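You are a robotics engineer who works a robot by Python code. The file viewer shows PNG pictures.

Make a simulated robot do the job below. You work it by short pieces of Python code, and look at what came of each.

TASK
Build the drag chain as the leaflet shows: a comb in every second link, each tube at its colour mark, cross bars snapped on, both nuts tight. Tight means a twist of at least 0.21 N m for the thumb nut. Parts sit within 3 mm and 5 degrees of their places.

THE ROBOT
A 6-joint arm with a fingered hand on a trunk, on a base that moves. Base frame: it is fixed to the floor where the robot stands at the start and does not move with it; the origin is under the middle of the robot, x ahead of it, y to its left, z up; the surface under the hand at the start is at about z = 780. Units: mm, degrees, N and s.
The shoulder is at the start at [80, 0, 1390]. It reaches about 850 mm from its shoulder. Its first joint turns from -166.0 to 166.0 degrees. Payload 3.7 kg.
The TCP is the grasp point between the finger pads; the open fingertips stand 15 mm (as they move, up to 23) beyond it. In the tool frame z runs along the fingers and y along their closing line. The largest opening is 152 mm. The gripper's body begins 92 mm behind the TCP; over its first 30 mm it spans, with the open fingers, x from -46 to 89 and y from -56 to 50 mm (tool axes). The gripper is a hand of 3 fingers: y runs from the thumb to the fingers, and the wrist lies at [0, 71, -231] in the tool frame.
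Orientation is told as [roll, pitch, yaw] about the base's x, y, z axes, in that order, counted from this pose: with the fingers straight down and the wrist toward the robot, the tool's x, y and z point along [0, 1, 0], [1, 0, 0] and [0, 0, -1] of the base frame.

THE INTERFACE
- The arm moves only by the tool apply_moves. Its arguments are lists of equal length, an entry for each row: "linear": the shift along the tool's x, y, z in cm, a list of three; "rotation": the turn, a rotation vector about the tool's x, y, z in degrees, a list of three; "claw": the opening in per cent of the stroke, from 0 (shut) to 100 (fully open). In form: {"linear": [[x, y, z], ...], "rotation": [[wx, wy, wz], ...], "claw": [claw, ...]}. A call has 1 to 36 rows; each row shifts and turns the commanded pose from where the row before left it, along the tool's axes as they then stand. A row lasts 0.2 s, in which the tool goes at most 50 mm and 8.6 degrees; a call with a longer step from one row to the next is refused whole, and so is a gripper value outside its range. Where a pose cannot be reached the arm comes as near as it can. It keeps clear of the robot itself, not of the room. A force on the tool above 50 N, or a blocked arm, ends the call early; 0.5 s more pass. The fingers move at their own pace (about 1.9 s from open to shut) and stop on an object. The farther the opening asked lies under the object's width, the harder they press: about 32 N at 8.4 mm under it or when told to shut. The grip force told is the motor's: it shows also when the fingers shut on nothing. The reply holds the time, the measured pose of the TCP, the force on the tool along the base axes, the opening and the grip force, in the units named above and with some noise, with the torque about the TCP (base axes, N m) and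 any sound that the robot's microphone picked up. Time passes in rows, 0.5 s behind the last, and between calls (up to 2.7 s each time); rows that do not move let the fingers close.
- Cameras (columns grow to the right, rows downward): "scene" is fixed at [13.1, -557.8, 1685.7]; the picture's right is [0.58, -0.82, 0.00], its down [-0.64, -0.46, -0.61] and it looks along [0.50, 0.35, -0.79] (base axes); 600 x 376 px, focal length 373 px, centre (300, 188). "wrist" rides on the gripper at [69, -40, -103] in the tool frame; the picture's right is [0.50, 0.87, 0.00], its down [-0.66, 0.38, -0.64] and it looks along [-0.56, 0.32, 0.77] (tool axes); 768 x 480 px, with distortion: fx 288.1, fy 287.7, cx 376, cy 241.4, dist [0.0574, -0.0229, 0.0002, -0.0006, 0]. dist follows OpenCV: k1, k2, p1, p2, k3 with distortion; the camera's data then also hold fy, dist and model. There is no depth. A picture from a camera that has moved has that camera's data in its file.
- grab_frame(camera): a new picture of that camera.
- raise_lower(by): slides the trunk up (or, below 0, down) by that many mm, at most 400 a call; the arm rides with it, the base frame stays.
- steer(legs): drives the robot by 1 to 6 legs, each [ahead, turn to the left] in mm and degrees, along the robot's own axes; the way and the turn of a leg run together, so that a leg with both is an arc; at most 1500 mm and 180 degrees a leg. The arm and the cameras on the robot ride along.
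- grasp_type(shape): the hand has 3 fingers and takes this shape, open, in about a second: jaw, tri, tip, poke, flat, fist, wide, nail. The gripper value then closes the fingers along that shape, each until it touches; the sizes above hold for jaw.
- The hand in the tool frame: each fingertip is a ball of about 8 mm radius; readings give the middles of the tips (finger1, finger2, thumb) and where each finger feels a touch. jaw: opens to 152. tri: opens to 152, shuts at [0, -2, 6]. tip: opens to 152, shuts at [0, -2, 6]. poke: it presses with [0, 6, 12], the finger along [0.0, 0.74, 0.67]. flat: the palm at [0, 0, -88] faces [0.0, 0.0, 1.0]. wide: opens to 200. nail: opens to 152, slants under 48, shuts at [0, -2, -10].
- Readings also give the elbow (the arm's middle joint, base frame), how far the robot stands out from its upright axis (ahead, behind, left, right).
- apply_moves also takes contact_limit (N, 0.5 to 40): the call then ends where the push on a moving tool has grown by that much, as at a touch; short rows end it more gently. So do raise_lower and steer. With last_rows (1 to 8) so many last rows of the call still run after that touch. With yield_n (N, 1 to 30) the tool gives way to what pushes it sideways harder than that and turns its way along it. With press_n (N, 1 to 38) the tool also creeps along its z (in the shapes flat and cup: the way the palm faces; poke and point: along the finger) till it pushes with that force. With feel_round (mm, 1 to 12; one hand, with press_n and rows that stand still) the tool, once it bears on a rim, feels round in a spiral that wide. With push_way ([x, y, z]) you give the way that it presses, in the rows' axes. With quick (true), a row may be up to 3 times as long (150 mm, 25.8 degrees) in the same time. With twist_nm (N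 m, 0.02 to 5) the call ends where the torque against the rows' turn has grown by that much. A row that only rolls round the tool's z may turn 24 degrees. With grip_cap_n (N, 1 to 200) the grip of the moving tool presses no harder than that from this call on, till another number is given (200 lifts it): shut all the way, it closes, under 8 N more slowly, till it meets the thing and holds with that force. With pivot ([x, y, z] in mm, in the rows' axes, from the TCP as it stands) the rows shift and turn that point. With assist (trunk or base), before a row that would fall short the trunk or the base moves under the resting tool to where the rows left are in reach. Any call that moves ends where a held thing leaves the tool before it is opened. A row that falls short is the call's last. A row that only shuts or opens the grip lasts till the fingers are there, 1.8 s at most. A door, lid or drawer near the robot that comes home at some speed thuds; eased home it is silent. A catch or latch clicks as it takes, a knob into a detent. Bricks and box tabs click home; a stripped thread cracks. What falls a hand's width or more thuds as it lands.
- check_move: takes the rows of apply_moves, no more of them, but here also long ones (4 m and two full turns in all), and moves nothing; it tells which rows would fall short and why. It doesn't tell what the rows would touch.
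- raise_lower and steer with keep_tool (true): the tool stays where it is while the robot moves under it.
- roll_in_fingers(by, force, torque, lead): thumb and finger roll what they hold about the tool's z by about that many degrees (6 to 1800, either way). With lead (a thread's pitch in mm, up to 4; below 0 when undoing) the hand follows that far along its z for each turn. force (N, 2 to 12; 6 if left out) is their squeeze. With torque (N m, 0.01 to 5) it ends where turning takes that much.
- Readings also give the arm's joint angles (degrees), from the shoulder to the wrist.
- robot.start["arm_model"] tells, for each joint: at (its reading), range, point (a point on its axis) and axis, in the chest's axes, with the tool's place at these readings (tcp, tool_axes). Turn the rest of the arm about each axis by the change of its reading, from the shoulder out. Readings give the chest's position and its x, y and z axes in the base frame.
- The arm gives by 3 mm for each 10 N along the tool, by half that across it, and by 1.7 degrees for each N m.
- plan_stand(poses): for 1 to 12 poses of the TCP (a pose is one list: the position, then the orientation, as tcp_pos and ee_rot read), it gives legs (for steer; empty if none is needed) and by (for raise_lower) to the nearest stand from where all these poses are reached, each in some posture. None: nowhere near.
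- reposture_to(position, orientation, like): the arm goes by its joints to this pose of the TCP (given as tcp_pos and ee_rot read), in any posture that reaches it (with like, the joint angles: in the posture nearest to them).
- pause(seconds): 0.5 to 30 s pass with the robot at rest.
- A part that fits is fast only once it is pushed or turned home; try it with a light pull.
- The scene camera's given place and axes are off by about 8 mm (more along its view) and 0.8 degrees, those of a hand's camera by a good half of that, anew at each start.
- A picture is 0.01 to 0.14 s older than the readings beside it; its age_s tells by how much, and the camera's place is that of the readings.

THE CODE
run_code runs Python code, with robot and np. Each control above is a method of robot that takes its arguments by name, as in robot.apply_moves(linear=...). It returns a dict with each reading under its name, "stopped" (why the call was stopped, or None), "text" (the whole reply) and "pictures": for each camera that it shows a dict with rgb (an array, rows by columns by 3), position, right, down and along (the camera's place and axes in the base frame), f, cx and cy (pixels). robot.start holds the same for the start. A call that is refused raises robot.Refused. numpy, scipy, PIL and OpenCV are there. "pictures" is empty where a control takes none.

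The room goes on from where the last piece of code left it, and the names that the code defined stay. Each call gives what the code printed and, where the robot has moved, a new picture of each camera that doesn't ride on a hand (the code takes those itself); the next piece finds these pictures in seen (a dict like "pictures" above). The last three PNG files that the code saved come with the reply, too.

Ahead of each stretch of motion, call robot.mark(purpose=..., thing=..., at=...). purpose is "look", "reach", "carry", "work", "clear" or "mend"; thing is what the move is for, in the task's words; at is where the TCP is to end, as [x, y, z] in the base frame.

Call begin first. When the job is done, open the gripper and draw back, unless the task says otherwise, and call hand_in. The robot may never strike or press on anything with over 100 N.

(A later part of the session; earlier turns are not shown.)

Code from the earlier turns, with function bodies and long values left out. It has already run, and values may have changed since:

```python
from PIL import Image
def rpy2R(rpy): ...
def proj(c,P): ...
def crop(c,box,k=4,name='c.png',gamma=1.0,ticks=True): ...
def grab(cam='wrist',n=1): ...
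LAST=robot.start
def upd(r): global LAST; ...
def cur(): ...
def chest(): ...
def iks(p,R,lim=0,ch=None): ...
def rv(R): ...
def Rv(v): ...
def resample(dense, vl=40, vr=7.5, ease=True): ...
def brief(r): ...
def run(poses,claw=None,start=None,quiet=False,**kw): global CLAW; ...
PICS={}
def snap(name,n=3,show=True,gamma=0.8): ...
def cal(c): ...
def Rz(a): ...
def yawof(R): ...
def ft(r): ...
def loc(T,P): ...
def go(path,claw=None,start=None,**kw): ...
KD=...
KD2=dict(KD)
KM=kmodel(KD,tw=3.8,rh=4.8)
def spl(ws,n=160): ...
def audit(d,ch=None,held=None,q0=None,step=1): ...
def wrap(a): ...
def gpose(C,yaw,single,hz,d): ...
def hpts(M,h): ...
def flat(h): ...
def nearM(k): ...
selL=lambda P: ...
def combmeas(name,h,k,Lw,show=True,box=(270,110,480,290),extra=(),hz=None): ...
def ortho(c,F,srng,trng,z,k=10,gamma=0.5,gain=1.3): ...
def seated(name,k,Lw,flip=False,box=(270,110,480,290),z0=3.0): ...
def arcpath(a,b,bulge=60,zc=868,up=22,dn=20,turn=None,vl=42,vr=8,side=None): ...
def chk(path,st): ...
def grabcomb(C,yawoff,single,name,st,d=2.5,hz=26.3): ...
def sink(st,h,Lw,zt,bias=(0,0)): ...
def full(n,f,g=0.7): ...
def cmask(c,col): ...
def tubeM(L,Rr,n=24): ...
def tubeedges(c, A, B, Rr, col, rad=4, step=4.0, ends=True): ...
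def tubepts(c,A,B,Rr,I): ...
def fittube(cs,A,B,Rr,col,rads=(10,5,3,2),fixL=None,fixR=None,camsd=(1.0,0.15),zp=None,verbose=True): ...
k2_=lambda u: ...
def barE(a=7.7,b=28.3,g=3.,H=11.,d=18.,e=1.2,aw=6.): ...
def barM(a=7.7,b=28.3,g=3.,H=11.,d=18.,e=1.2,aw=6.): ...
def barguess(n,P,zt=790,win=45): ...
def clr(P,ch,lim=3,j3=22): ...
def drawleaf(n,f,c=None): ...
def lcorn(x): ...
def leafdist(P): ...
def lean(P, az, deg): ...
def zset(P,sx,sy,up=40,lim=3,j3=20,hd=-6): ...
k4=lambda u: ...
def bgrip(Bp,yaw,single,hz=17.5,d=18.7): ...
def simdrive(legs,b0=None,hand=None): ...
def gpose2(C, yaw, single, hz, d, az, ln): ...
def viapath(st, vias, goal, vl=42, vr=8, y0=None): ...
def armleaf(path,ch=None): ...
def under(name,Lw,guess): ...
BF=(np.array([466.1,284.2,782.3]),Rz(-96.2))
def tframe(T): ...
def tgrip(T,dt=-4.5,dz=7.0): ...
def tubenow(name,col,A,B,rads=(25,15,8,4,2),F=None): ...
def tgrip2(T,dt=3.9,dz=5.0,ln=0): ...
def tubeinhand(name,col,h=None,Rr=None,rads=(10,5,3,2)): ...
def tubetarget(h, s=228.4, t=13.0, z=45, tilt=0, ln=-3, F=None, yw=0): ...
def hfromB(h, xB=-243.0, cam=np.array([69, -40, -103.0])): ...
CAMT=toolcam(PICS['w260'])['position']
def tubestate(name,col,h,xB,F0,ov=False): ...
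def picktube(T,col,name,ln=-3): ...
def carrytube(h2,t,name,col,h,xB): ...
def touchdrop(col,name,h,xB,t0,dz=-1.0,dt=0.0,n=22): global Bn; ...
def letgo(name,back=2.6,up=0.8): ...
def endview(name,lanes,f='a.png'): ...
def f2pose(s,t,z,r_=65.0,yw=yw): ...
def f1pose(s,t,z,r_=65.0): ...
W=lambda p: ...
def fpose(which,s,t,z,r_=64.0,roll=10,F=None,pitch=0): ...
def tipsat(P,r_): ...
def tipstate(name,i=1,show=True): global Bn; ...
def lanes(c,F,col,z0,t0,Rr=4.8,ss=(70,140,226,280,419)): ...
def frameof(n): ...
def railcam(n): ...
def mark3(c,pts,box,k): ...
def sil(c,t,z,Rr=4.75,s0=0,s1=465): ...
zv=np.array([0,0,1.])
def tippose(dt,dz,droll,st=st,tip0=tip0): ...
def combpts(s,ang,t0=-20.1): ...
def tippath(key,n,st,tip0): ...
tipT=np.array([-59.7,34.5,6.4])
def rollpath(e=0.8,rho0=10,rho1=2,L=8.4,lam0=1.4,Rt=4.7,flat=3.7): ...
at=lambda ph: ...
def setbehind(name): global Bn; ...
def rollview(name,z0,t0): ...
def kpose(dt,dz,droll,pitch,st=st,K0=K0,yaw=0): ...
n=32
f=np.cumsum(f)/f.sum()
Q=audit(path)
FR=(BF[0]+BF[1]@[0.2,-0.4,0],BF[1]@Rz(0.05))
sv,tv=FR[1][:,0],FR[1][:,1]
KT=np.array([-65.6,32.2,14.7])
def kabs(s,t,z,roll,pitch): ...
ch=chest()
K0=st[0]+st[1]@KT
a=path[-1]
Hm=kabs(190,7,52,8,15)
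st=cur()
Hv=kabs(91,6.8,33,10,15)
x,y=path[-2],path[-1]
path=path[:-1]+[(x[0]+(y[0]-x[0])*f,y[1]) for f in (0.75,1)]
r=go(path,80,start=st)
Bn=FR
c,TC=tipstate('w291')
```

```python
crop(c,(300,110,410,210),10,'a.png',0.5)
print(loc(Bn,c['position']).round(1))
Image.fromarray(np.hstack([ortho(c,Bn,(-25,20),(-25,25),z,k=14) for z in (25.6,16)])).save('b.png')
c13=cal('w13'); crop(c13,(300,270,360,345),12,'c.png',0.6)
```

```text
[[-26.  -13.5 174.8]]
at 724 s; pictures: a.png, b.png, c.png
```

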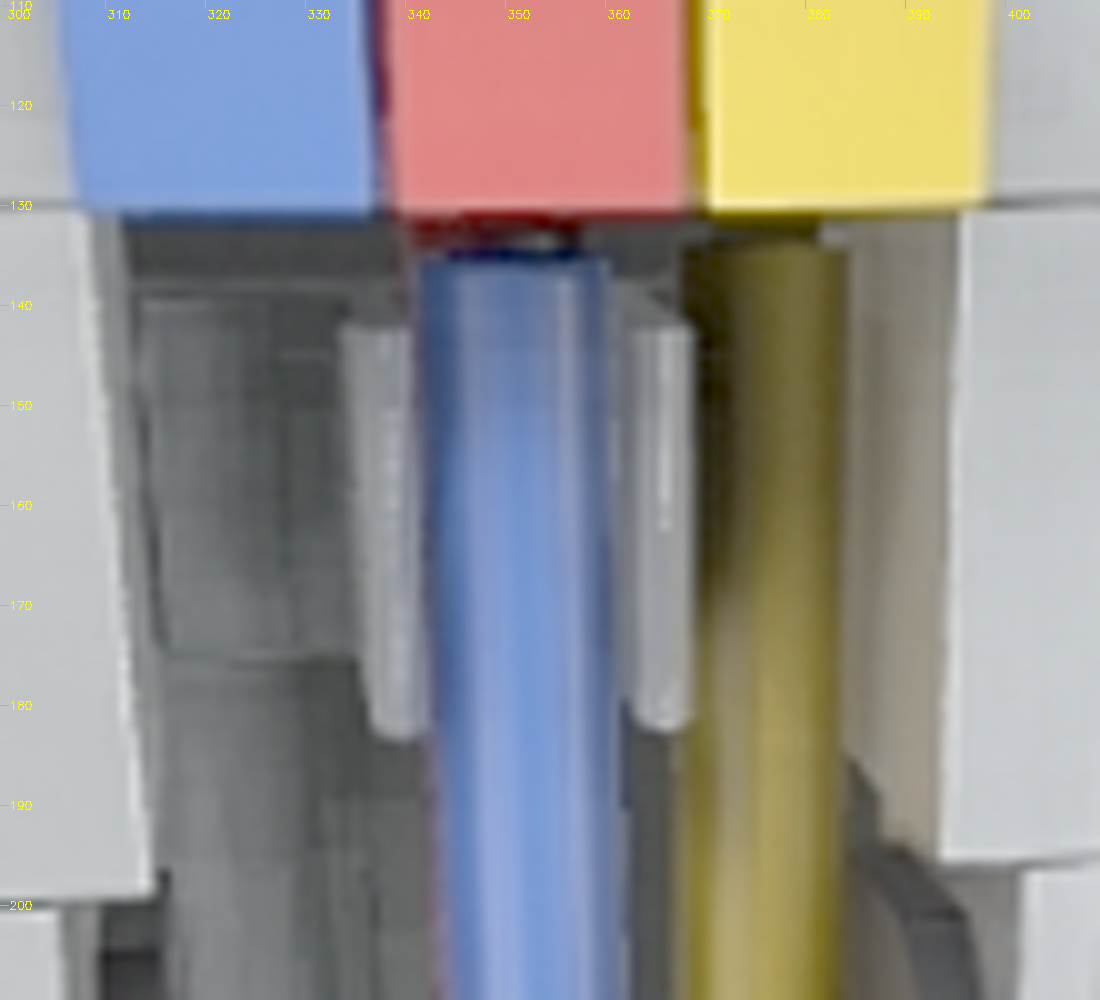

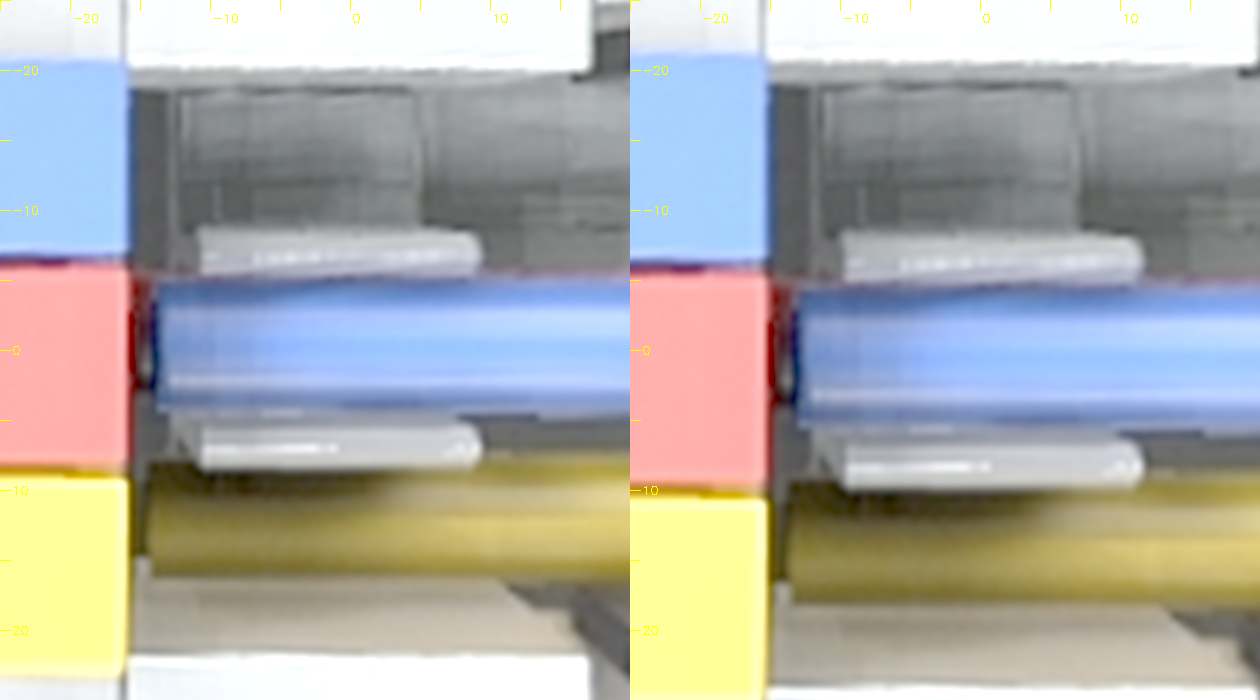

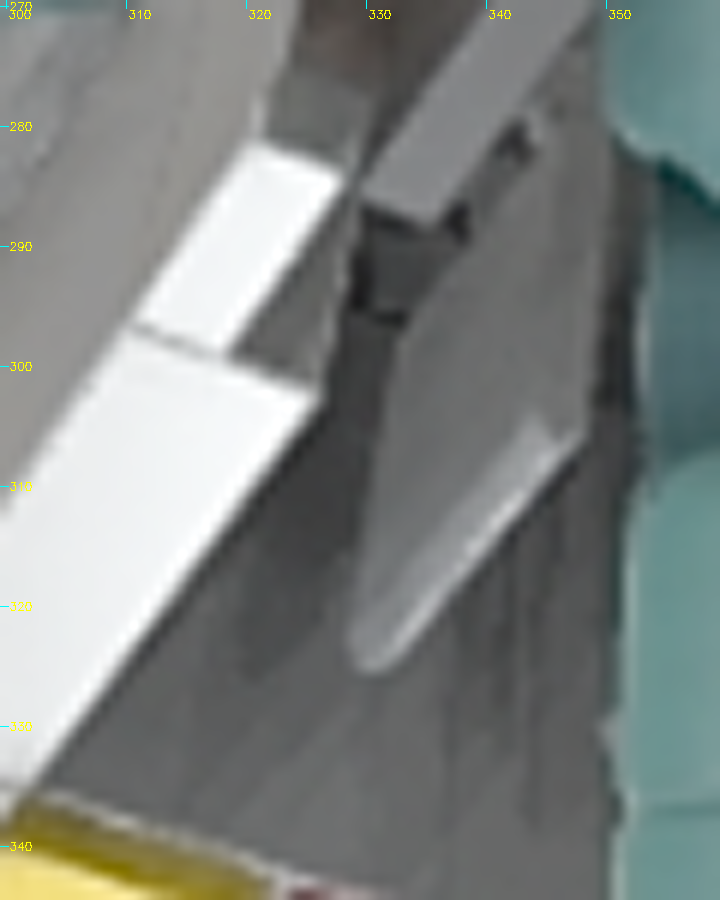

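```python
st=cur(); m=loc(Bn,TC[0]+TC[1]@tipT)[0]; k=loc(Bn,TC[0]+TC[1]@KT)[0]; print(m,k)
D=k[2]-16.0; zs=[1,3,6,8.5]+list(np.arange(10,D+0.1,0.8))
path=[(st[0]-zv*z+(tv*(12.0-m[1])+sv*(88.5-m[0]))*min(1,(i+1)/3),st[1]) for i,z in enumerate(zs)]
r=run(path,80,start=st,contact_limit=2.2); ft(r)
r=upd(robot.pause(seconds=0.5)); brief(r); ft(r)
c,TC=tipstate('w292',show=False); print('K',loc(Bn,TC[0]+TC[1]@KT).round(1)); lanes(c,Bn,'blu',20.9,0,ss=(0,70,140,280,419)); crop(c,(300,110,430,400),4,'b.png',0.55);
```

```text
[91.74143276  8.77280878 41.53869205] [93.43776654  5.43912095 31.79195017]
time_s: 727.2 | tcp_pos: [471.9, 261.1, 833.8] | ee_rot: [17.6, -1.2, -35.2] | force: [-0.1, 0.1, 0.8] | ft_torque: [-0.09, 0.0, 0.04] | opening: 122.1 | grasp_force: 0.1 | joint angles: [-80.0, 29.9, 0.0, 68.8, 33.0, -72.3, 99.4] {'stopped': "stopped in row 12: the force on the tool changed by as much as was asked; the commanded pose now lies on the row's line, as far along as the tool got", 'touch': [None, [-62.9, 35.2, 11.7], None], "joints allow a turn about the tool's z of": [60.0, -90.0], 'stops so far': 1, 'stopped in row 12': "the force on the tool changed by as much as was asked; the commanded pose now lies on the row's line, as far along as the tool got"}
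   err [-0.1 -1.4  2.3] [-0.08  0.06 -0.  ]
  tips [[58.6, 34.1, 6.8], [-59.3, 34.5, 6.3], [0.6, -69.5, 5.4]] touch [None, [-62.9, 35.2, 11.7], None] grip 0.1 open 122.1
time_s: 727.7 | tcp_pos: [471.9, 261.0, 833.8] | ee_rot: [17.7, -1.2, -35.1] | force: [0.0, 0.3, 1.4] | ft_torque: [-0.06, 0.01, 0.01] | opening: 122.1 | grasp_force: 0.0 | joint angles: [-80.0, 29.8, 0.0, 68.9, 33.0, -72.3, 99.4] {'mean force': [0.21, -0.25, 1.21], 'touch': [None, [-63.4, 35.0, 12.5], None], 'stops so far': 1}
  tips [[58.6, 34.1, 6.8], [-59.3, 34.5, 6.3], [0.6, -69.5, 5.4]] touch [None, [-63.4, 35.0, 12.5], None] grip 0.0 open 122.1
frame [-1.5  1.4  0.6] [ 0.    0.   -0.75] tips [[-10.9, 64.5, 62.4], [88.7, 12.4, 27.1], [-10.6, -52.8, 43.9]]
touch [None, [90.8, 12.0, 20.0], None]
K [[90.8  8.9 17.1]]
blu free [(0, np.float64(-1.3), np.float64(25.9)), (140, np.float64(0.1), np.float64(29.9)), (419, np.float64(2.9), np.float64(37.8))] t at z0 [-0.9, -0.1, 0.8, 2.5, 4.2]
at 728 s; pictures: scene, b.png
```

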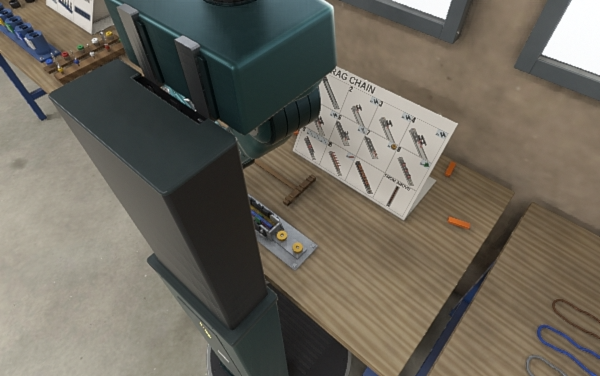

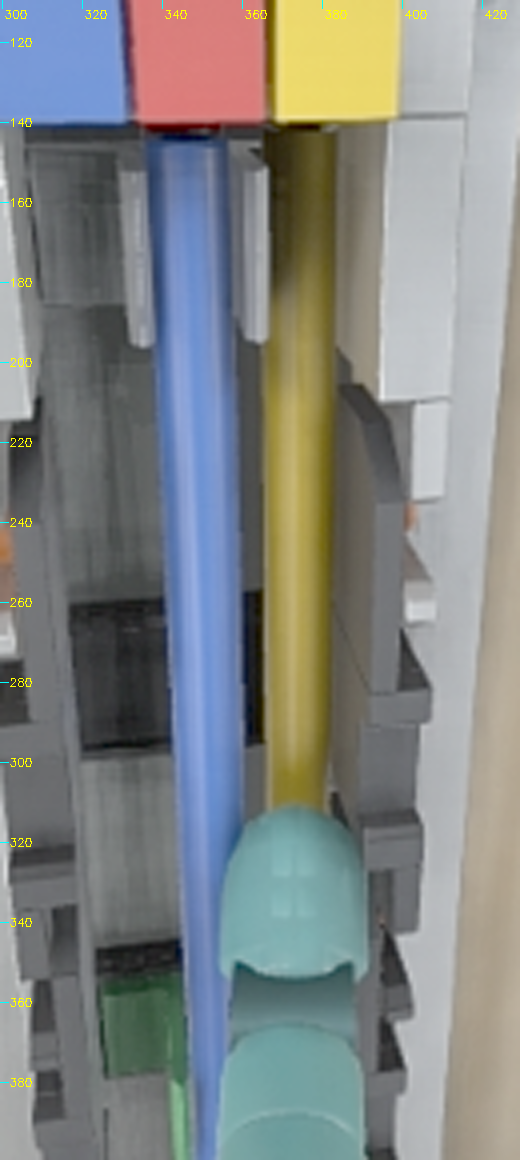

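```python
def rollK(C0=(0.3,23.5),Ls=7.0,Rt=4.7,flat=3.7,el=2.6,et=2.3):
    out=[]; ca=np.radians(27); C0=np.array(C0)
    for ph in np.arange(0,241,2.0):
        a=np.radians(ph)*Rt
        if a<=flat: C=np.array([0,a]); be=0.
        elif a<=flat+Rt*ca: be=(a-flat)/Rt; C=np.array([-Rt,flat])+Rt*np.array([np.cos(be),np.sin(be)])
        elif a<=flat+Rt*ca+3.0: be=ca; d=a-flat-Rt*ca; C=np.array([-Rt,flat])+d*np.array([-np.sin(ca),np.cos(ca)])+Rt*np.array([np.cos(be),np.sin(be)])
        else: be=ca+(a-flat-Rt*ca-3.0)/Rt; C=np.array([-Rt,flat])+3.0*np.array([-np.sin(ca),np.cos(ca)])+Rt*np.array([np.cos(be),np.sin(be)])
        rd=np.interp(ph,[0,55,135,240],[10,-8,-25,-25]); rho=np.radians(rd); n=np.array([np.cos(rho),np.sin(rho)]); u=np.array([np.sin(rho),-np.cos(rho)])
        lam=Rt*(np.radians(ph)-(rho-np.radians(10)))
        if lam<=Ls: al=rho; K=C+(Rt+1.6*min(1,(Ls-lam)/6))*n+(Ls-lam)*u
        elif lam<=Ls+Rt*np.pi/2: al=rho+(lam-Ls)/Rt; K=C+Rt*np.array([np.cos(al),np.sin(al)])
        else: al=rho+np.pi/2; K=C-Rt*u-(lam-Ls-Rt*np.pi/2)*n
        g=(al+be)/2; e=el*np.cos(g)**2+et*np.sin(g)**2; K=K+C0-e*np.array([np.cos(g),np.sin(g)])
        out.append([ph,*K,rd,np.degrees(al),np.degrees(be)])
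    return np.array(out)
RK=rollK(); print(RK[::8].round(1))
st=cur(); k=loc(FR,TC[0]+TC[1]@KT)[0]; print(k); off=(k[2]-RK[0,2]); print('z off',off)
atk=lambda ph:kabs(k[0],np.interp(ph,RK[:,0],RK[:,1]),np.interp(ph,RK[:,0],RK[:,2]),np.interp(ph,RK[:,0],RK[:,3]),15)
phs=[6,17,31,46,61,76,91,106,121,136,151,166,181,195,207,216]
path=[kabs(k[0],(k[1]+RK[0,1])/2-0.5,k[2]+0.1,10,15)]+[atk(p) for p in phs]
print(chk(path,TC)); print([np.linalg.norm(rv(a[1].T@b[1])).round(1) for a,b in zip([TC]+path,path)])
r=run(path+[path[-1]]*2,80,start=TC); ft(r)
c,TC=tipstate('w293'); print('K',loc(FR,TC[0]+TC[1]@KT).round(1))
sc4=grab('scene',6); crop(sc4,(240,190,290,243),18,'sc.png',0.8);
```

```text
[[  0.    5.1  17.5  10.   10.    0. ]
 [ 16.    4.2  20.    4.8   4.8   0. ]
 [ 32.    3.3  22.6  -0.5  -0.5   0. ]
 [ 48.    2.7  25.2  -5.7  -5.7   2.9]
 [ 64.    2.1  27.6  -9.9  -9.9  18.9]
 [ 80.    1.7  29.6 -13.3   4.7  27. ]
 [ 96.    1.   31.7 -16.7  20.7  27. ]
 [112.   -0.   33.7 -20.1  36.7  30.3]
 [128.   -1.2  35.2 -23.5  52.7  46.3]
 [144.   -2.9  36.3 -25.   65.   62.3]
 [160.   -5.   37.2 -25.   65.   78.3]
 [176.   -7.2  37.8 -25.   65.   94.3]
 [192.   -9.3  38.  -25.   65.  110.3]
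 [208.  -11.4  38.  -25.   65.  126.3]
 [224.  -13.2  37.7 -25.   65.  142.3]
 [240.  -14.7  37.1 -25.   65.  158.3]]
[89.23685643  9.46460538 17.74045781]
z off 0.26653488251461965
every row is in reach
[np.float64(0.3), np.float64(2.0), np.float64(3.6), np.float64(4.6), np.float64(4.9), np.float64(4.2), np.float64(3.2), np.float64(3.2), np.float64(3.2), np.float64(3.2), np.float64(3.0), np.float64(0.0), np.float64(0.0), np.float64(0.0), np.float64(0.0), np.float64(0.0), np.float64(0.0)]
time_s: 731.6 | tcp_pos: [470.3, 261.5, 847.7] | ee_rot: [-0.3, 28.6, -39.1] | force: [0.4, -0.3, 0.2] | ft_torque: [-0.02, -0.01, 0.02] | opening: 121.3 | grasp_force: 0.0 | joint angles: [-66.4, 40.0, 0.0, 41.8, 69.7, -78.7, 85.7] {'mean force': [-0.03, -0.02, 0.2], "joints allow a turn about the tool's z of": [60.0, -10.0], 'stops so far': 1}
   err [ 0.9  0.6 -0.3] [-0.03 -0.36  0.42]
  tips [[58.6, 34.1, 6.8], [-59.9, 34.3, 5.6], [0.6, -69.5, 5.4]] touch None grip 0.0 open 121.3
frame [-2.2  0.1  0.6] [ 0.    0.   -0.19] tips [[-11.3, 60.7, 42.1], [88.9, -2.6, 43.6], [-11.4, -46.5, 93.1]]
K [[ 87.9 -10.8  37.3]]
at 732 s; pictures: scene, w293.png, sc.png
```

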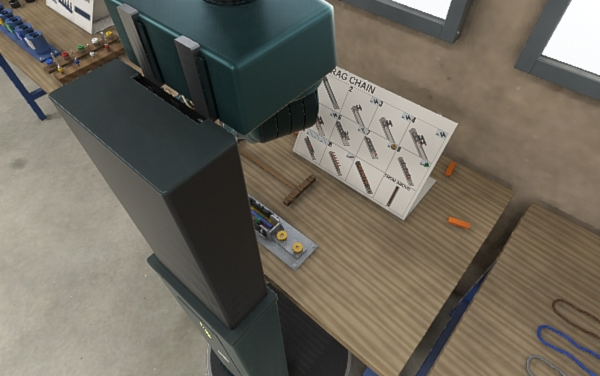

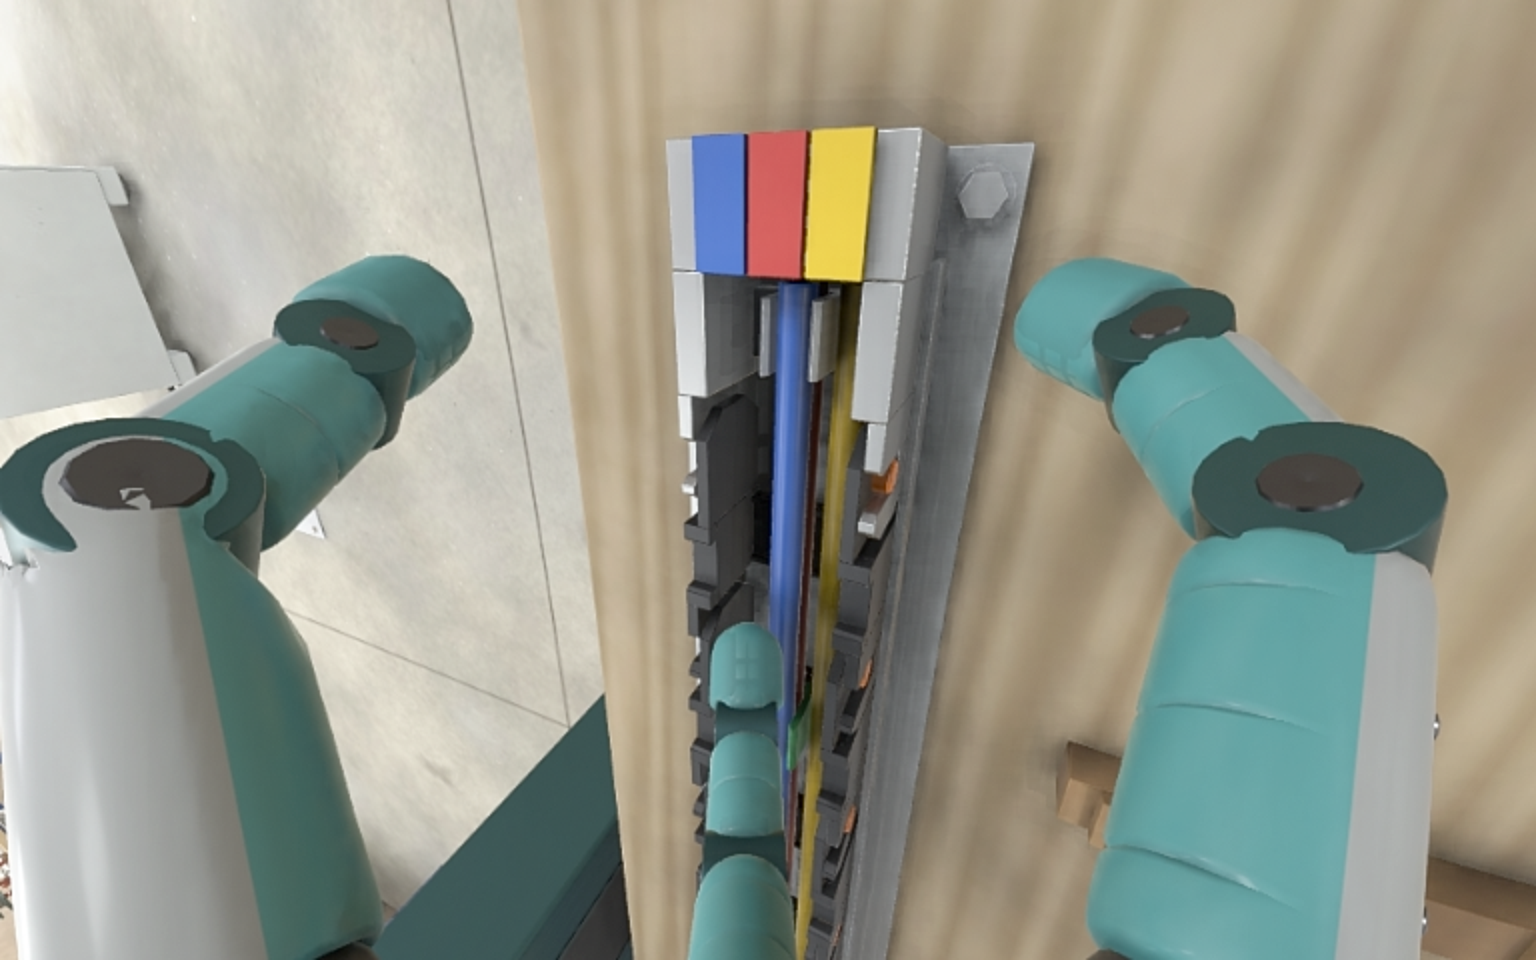

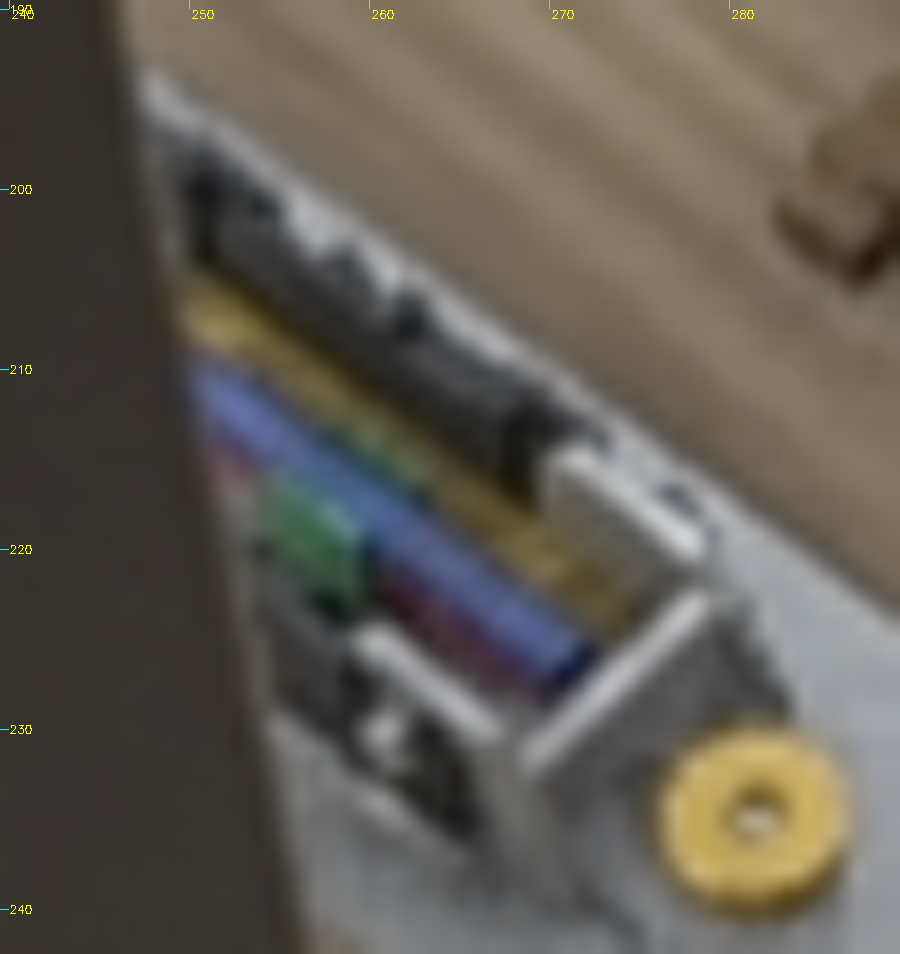

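```python
import inspect, time
c=snap('w294')
sc=grab('scene',6); Image.fromarray(sc['rgb']).resize((1800,1128),Image.BICUBIC).save('sc.png')
print(LAST['text'])
print(KM if len(str(KM))<1500 else str(KM)[:1500])
```

```text
time_s: 731.6
tcp_pos: [470.3, 261.5, 847.7]
ee_rot: [-0.3, 28.6, -39.1]
force: [0.4, -0.3, 0.2]
mean force: [-0.03, -0.02, 0.2]
ft_torque: [-0.02, -0.01, 0.02]
opening: 121.3
grasp_force: 0.0
shape: tip
fingertips: [[58.6, 34.1, 6.8], [-59.9, 34.3, 5.6], [0.6, -69.5, 5.4]]
joint angles: [-66.4, 40.0, 0.0, 41.8, 69.7, -78.7, 85.7]
elbow: [478.6, -66.3, 1087.1]
joints allow a turn about the tool's z of: [60.0, -10.0]
trunk travel left (down, up): [-689.0, 151.0]
robot x, y, heading: [275.8, -267.6, -6.5]
stands out: [338.0, 268.0, 626.0, 304.0]
chest position: [274.5, -270.9, 1329.9]
chest axes: [[0.9938, -0.111, 0.0], [0.111, 0.9938, -0.0002], [0.0, 0.0002, 1.0]]
stops so far: 1
<Model object at 0x7f8e24dfe750>
at 732 s; pictures: w294.png, sc.png
```

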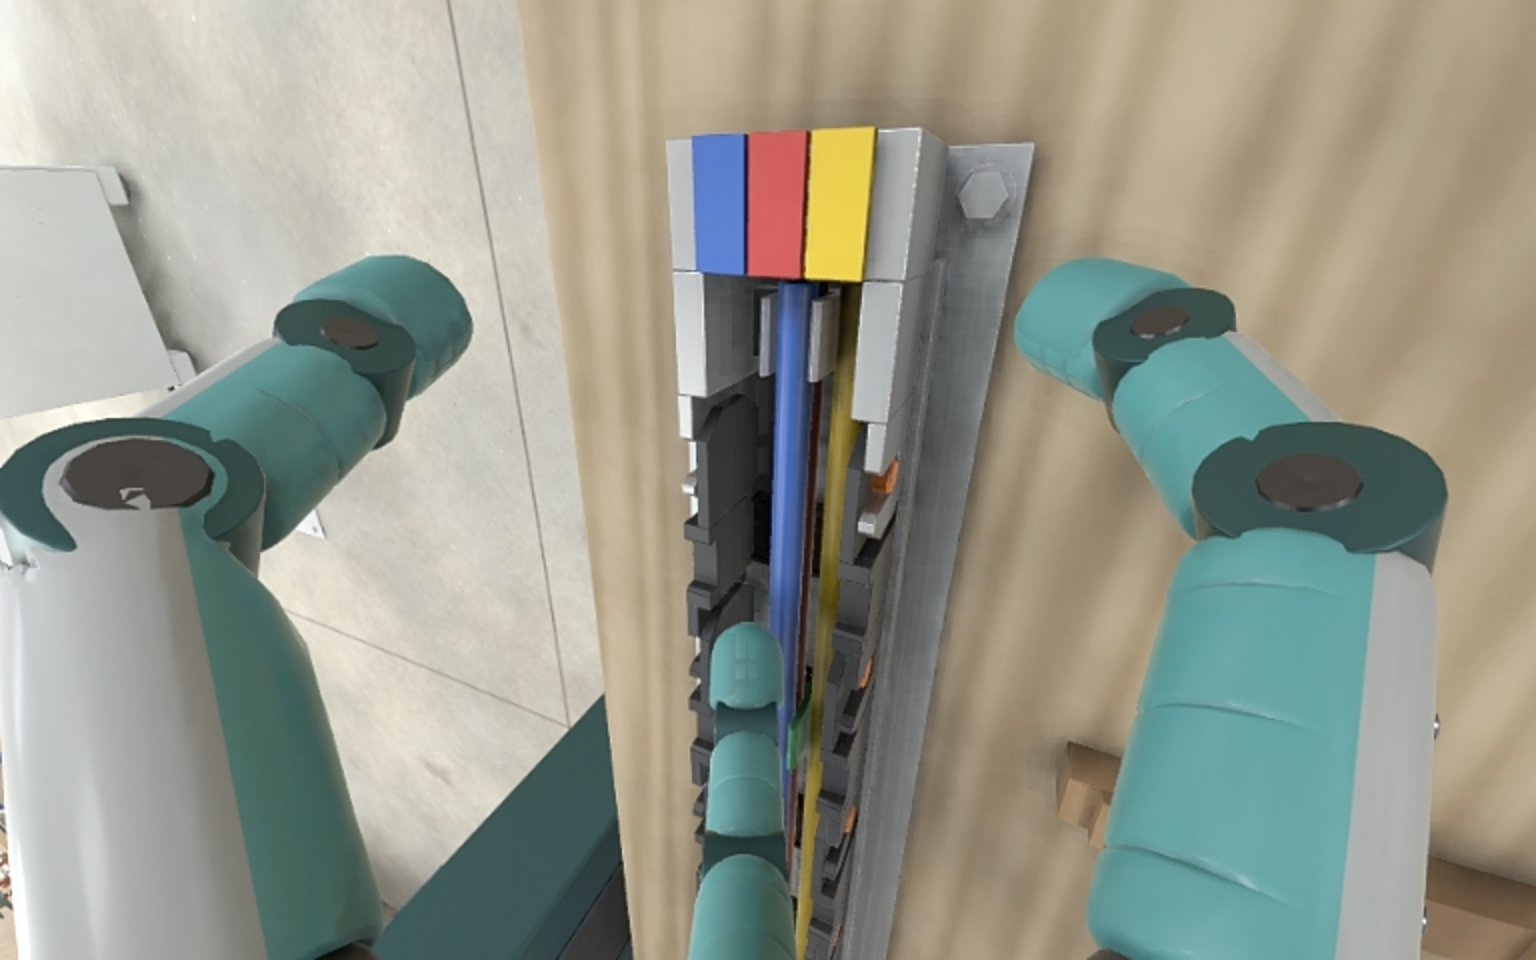

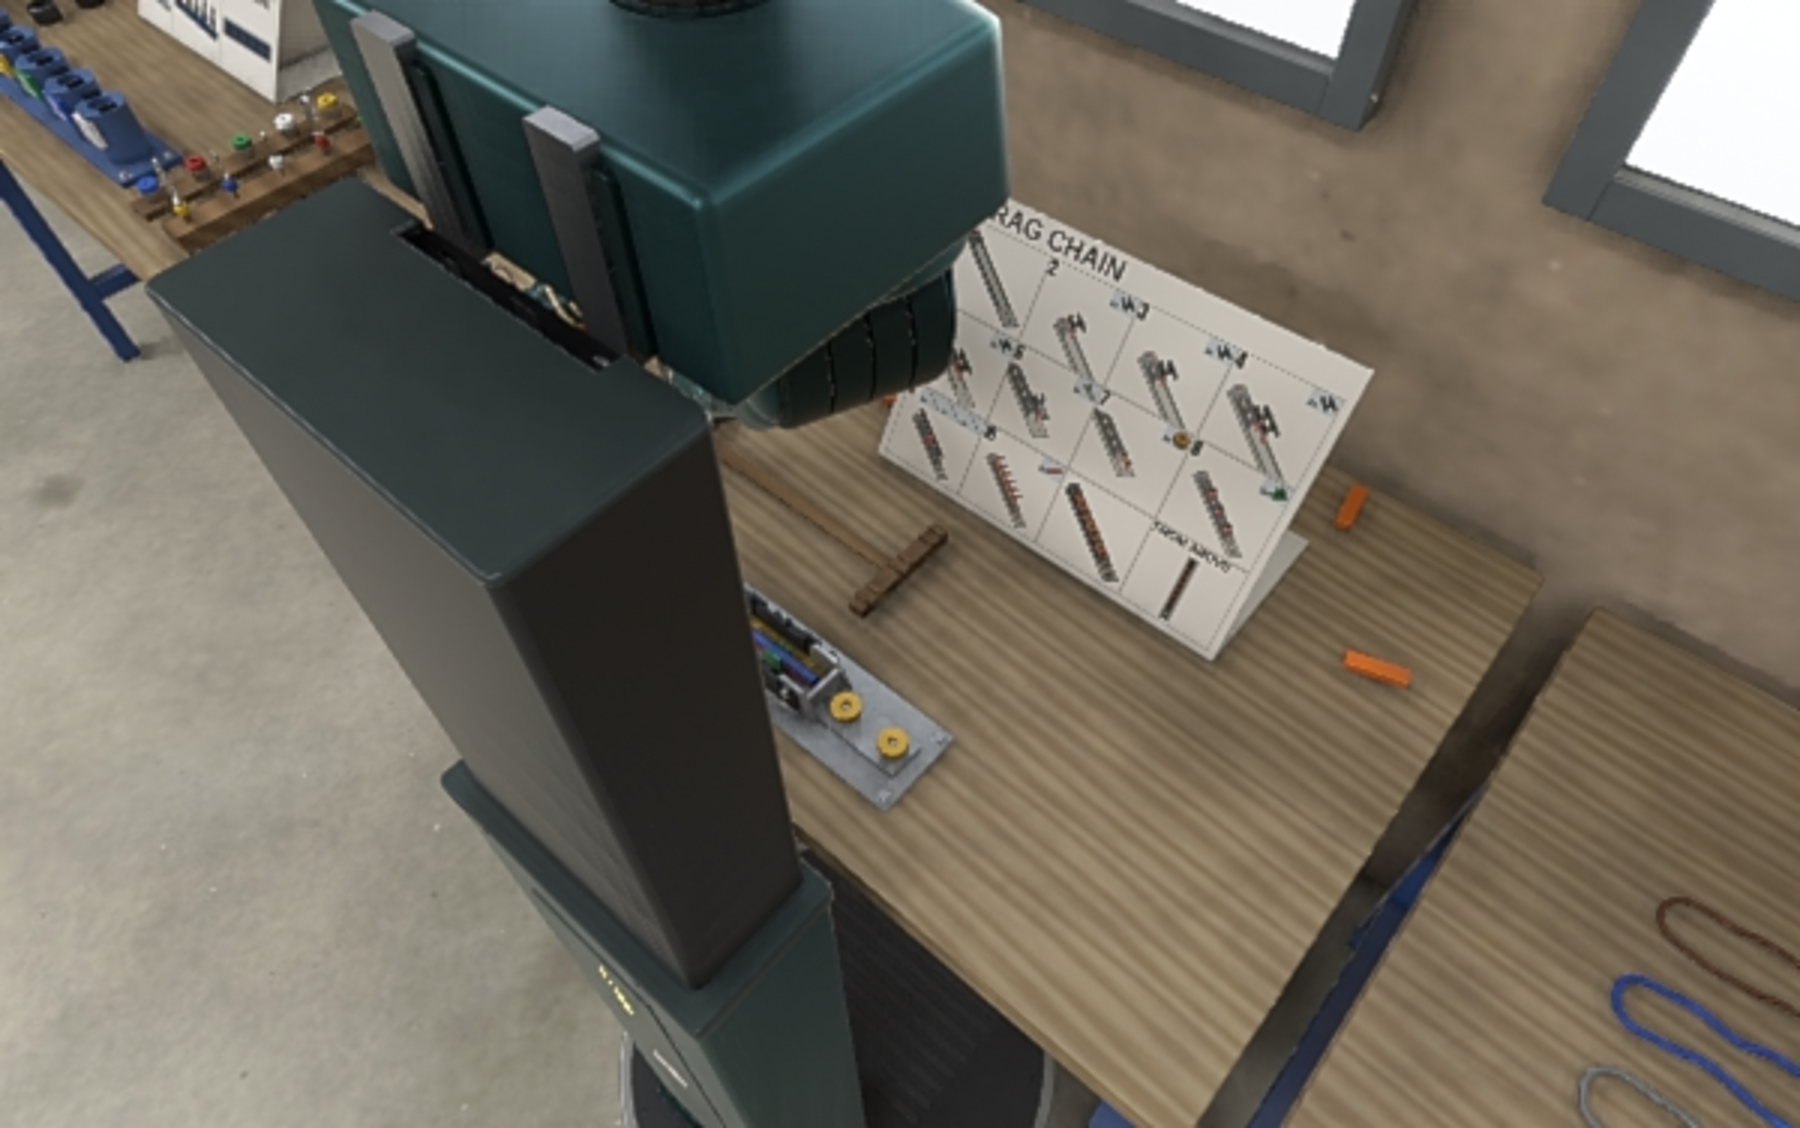

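```python
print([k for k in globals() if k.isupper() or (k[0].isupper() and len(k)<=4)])
Wp=FR[0]+FR[1]@[452,0,3]
rows_=[]
for k,c in PICS.items():
    try:
        d=Wp-c['position']; dist=np.linalg.norm(d); u=proj(c,Wp)
        if d@c['along']>0 and 20<u[0]<750 and 20<u[1]<460 and dist<260:
            dl=FR[1].T@(-d)
            rows_.append((k,round(dist),u.round().astype(int).tolist(),dl.round().astype(int).tolist()))
    except Exception as e: pass
for r in rows_: print(r)
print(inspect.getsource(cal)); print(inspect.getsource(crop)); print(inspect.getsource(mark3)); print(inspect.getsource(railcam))
```

```text
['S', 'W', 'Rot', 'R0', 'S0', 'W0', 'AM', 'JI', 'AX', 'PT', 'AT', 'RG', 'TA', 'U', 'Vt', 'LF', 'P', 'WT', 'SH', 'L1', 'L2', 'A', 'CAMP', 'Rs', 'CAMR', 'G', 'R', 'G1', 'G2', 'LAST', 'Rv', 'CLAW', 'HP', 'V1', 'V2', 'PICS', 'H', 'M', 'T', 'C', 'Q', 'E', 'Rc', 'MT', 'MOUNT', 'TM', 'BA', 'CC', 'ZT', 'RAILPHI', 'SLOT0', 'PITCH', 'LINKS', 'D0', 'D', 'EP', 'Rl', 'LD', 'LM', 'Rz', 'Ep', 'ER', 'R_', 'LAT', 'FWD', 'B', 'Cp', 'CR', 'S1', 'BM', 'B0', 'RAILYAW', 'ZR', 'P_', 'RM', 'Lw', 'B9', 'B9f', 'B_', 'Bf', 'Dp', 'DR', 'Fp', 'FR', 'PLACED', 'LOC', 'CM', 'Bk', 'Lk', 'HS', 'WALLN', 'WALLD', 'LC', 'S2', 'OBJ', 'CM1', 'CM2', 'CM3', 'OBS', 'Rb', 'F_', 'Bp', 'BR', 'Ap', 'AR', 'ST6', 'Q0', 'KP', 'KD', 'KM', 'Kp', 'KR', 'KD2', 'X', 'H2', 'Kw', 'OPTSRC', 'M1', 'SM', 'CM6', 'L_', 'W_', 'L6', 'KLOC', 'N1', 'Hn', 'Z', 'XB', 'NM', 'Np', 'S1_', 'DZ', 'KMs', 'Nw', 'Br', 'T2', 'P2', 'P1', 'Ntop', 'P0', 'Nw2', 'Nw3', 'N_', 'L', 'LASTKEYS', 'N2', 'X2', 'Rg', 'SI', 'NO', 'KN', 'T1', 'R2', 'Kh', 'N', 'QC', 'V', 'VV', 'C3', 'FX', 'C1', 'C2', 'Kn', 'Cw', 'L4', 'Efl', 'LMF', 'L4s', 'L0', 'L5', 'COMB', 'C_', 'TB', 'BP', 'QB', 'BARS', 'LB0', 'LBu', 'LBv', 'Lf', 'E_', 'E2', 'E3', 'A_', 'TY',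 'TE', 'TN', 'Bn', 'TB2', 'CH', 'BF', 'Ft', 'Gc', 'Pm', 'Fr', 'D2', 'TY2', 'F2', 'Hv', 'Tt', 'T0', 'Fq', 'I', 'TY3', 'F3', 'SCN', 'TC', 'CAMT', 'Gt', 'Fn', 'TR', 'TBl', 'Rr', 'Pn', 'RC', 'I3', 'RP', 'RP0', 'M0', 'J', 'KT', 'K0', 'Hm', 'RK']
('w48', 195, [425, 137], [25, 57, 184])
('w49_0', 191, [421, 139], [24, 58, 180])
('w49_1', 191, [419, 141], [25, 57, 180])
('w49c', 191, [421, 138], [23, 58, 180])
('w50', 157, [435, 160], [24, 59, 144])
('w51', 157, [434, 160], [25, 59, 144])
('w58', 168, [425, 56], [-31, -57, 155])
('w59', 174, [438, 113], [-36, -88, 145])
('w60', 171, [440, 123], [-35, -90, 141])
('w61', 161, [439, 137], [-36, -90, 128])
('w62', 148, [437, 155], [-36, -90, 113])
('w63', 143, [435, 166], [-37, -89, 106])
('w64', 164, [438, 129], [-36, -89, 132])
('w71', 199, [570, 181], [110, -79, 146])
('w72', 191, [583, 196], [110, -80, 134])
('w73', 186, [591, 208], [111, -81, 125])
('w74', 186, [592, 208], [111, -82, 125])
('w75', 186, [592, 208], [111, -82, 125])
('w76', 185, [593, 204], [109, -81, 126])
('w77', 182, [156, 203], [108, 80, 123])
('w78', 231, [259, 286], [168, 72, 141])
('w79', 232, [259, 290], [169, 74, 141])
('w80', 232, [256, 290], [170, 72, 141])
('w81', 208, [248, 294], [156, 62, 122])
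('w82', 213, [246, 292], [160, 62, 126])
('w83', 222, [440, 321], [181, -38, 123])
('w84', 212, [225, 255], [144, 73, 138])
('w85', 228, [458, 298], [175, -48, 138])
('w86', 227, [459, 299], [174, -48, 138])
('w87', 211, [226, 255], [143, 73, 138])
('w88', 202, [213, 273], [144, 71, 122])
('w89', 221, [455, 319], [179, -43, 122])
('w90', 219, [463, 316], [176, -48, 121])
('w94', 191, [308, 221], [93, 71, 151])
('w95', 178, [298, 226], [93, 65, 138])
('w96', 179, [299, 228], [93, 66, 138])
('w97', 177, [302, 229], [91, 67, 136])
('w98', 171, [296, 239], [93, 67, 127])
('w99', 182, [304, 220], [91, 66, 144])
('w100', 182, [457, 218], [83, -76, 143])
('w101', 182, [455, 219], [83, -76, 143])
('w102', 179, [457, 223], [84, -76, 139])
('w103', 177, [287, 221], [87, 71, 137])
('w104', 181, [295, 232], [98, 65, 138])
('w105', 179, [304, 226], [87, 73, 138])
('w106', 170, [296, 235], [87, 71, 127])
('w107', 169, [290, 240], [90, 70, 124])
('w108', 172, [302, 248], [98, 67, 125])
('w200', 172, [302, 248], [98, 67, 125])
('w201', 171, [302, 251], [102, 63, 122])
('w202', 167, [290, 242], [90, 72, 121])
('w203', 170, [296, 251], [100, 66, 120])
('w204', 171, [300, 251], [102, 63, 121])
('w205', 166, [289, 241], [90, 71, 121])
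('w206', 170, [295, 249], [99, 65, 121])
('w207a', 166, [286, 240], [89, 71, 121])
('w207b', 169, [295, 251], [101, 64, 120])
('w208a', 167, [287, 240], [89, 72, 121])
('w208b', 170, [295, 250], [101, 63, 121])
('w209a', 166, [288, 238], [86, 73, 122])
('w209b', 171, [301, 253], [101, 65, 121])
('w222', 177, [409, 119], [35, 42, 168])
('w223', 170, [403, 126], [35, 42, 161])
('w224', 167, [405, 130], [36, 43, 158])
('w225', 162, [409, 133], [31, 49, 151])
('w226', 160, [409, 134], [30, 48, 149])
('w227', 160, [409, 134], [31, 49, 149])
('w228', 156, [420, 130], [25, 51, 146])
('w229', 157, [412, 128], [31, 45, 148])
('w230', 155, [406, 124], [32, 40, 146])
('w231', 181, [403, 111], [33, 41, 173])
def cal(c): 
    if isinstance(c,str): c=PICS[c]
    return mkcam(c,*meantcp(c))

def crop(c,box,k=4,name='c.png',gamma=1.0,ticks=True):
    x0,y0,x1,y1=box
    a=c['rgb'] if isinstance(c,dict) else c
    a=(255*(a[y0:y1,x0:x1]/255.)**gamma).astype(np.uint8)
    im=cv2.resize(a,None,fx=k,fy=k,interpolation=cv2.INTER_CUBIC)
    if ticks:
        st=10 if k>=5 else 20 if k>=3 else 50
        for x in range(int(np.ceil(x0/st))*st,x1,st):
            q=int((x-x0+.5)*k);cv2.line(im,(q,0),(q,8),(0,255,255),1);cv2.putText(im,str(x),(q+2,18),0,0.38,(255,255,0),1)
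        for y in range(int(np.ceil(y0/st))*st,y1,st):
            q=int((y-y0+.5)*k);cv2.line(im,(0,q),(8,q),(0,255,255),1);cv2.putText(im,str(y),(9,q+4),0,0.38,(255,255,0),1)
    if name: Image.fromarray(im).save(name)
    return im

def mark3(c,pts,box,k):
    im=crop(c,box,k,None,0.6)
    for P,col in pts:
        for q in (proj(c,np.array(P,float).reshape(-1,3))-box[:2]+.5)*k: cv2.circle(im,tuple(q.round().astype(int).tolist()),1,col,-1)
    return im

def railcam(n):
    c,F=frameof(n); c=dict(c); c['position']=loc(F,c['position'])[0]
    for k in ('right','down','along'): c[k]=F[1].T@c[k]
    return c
at 732 s; pictures: none, as the robot has not moved
```

```python
print(list(PICS.keys())[-70:])
ims=[]
for k in ('w222','w231','w83','w50'):
    c=cal(k); u=proj(c,FR[0]+FR[1]@[447,0,10]).round().astype(int); x0,y0=max(u[0]-75,0),max(u[1]-60,0)
    ims.append(crop(c,(x0,y0,x0+150,y0+120),6,None,0.55))
Image.fromarray(np.vstack([np.hstack(ims[:2]),np.hstack(ims[2:])])).save('a.png')
print(KD); print(KD2)
```

```text
['w226', 'w227', 'w228', 'w229', 'w230', 'w231', 'w232', 'w233', 'w234', 'w234g', 'w235', 'w236', 'w237', 'w238', 'w239', 'w240', 'w241', 'w242', 'w243', 'w244', 'w245', 'w246', 'w247', 'w248', 'w249', 'w250', 'w251', 'w252', 'w253', 'w254', 'w255', 'w256', 'w257', 'w258', 'w259', 'w260', 'w261', 'w262', 'w263', 'w264', 'w265', 'w266', 'w267', 'w268', 'w269', 'w270', 'w271', 'w272', 'w273', 'w274', 'w275', 'w276', 'w277', 'w278', 'w279', 'w280', 'w281', 'w282', 'w283', 'w284', 'w285', 'w286', 'w287', 'w288', 'w289', 'w290', 'w291', 'w292', 'w293', 'w294']
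{'Wb': 19.6, 'tb': 5.2, 'se': 88.8, 'h1': 17.0, 'h2': 72.9, 'sf': 0.9, 'hf': 5.5, 'st_': -14.75, 'sw': -11.1, 'hw': 26.8}
{'Wb': 19.442115803801762, 'tb': 4.773851537844644, 'se': 89.44291706503482, 'h1': 17.0877180081032, 'h2': 73.17801578233889, 'sf': 2.4443851050536898, 'hf': 5.501620810527561, 'st_': -14.518051295773995, 'sw': -11.573621242467478, 'hw': 25.908841228288985}
at 732 s; pictures: a.png
```

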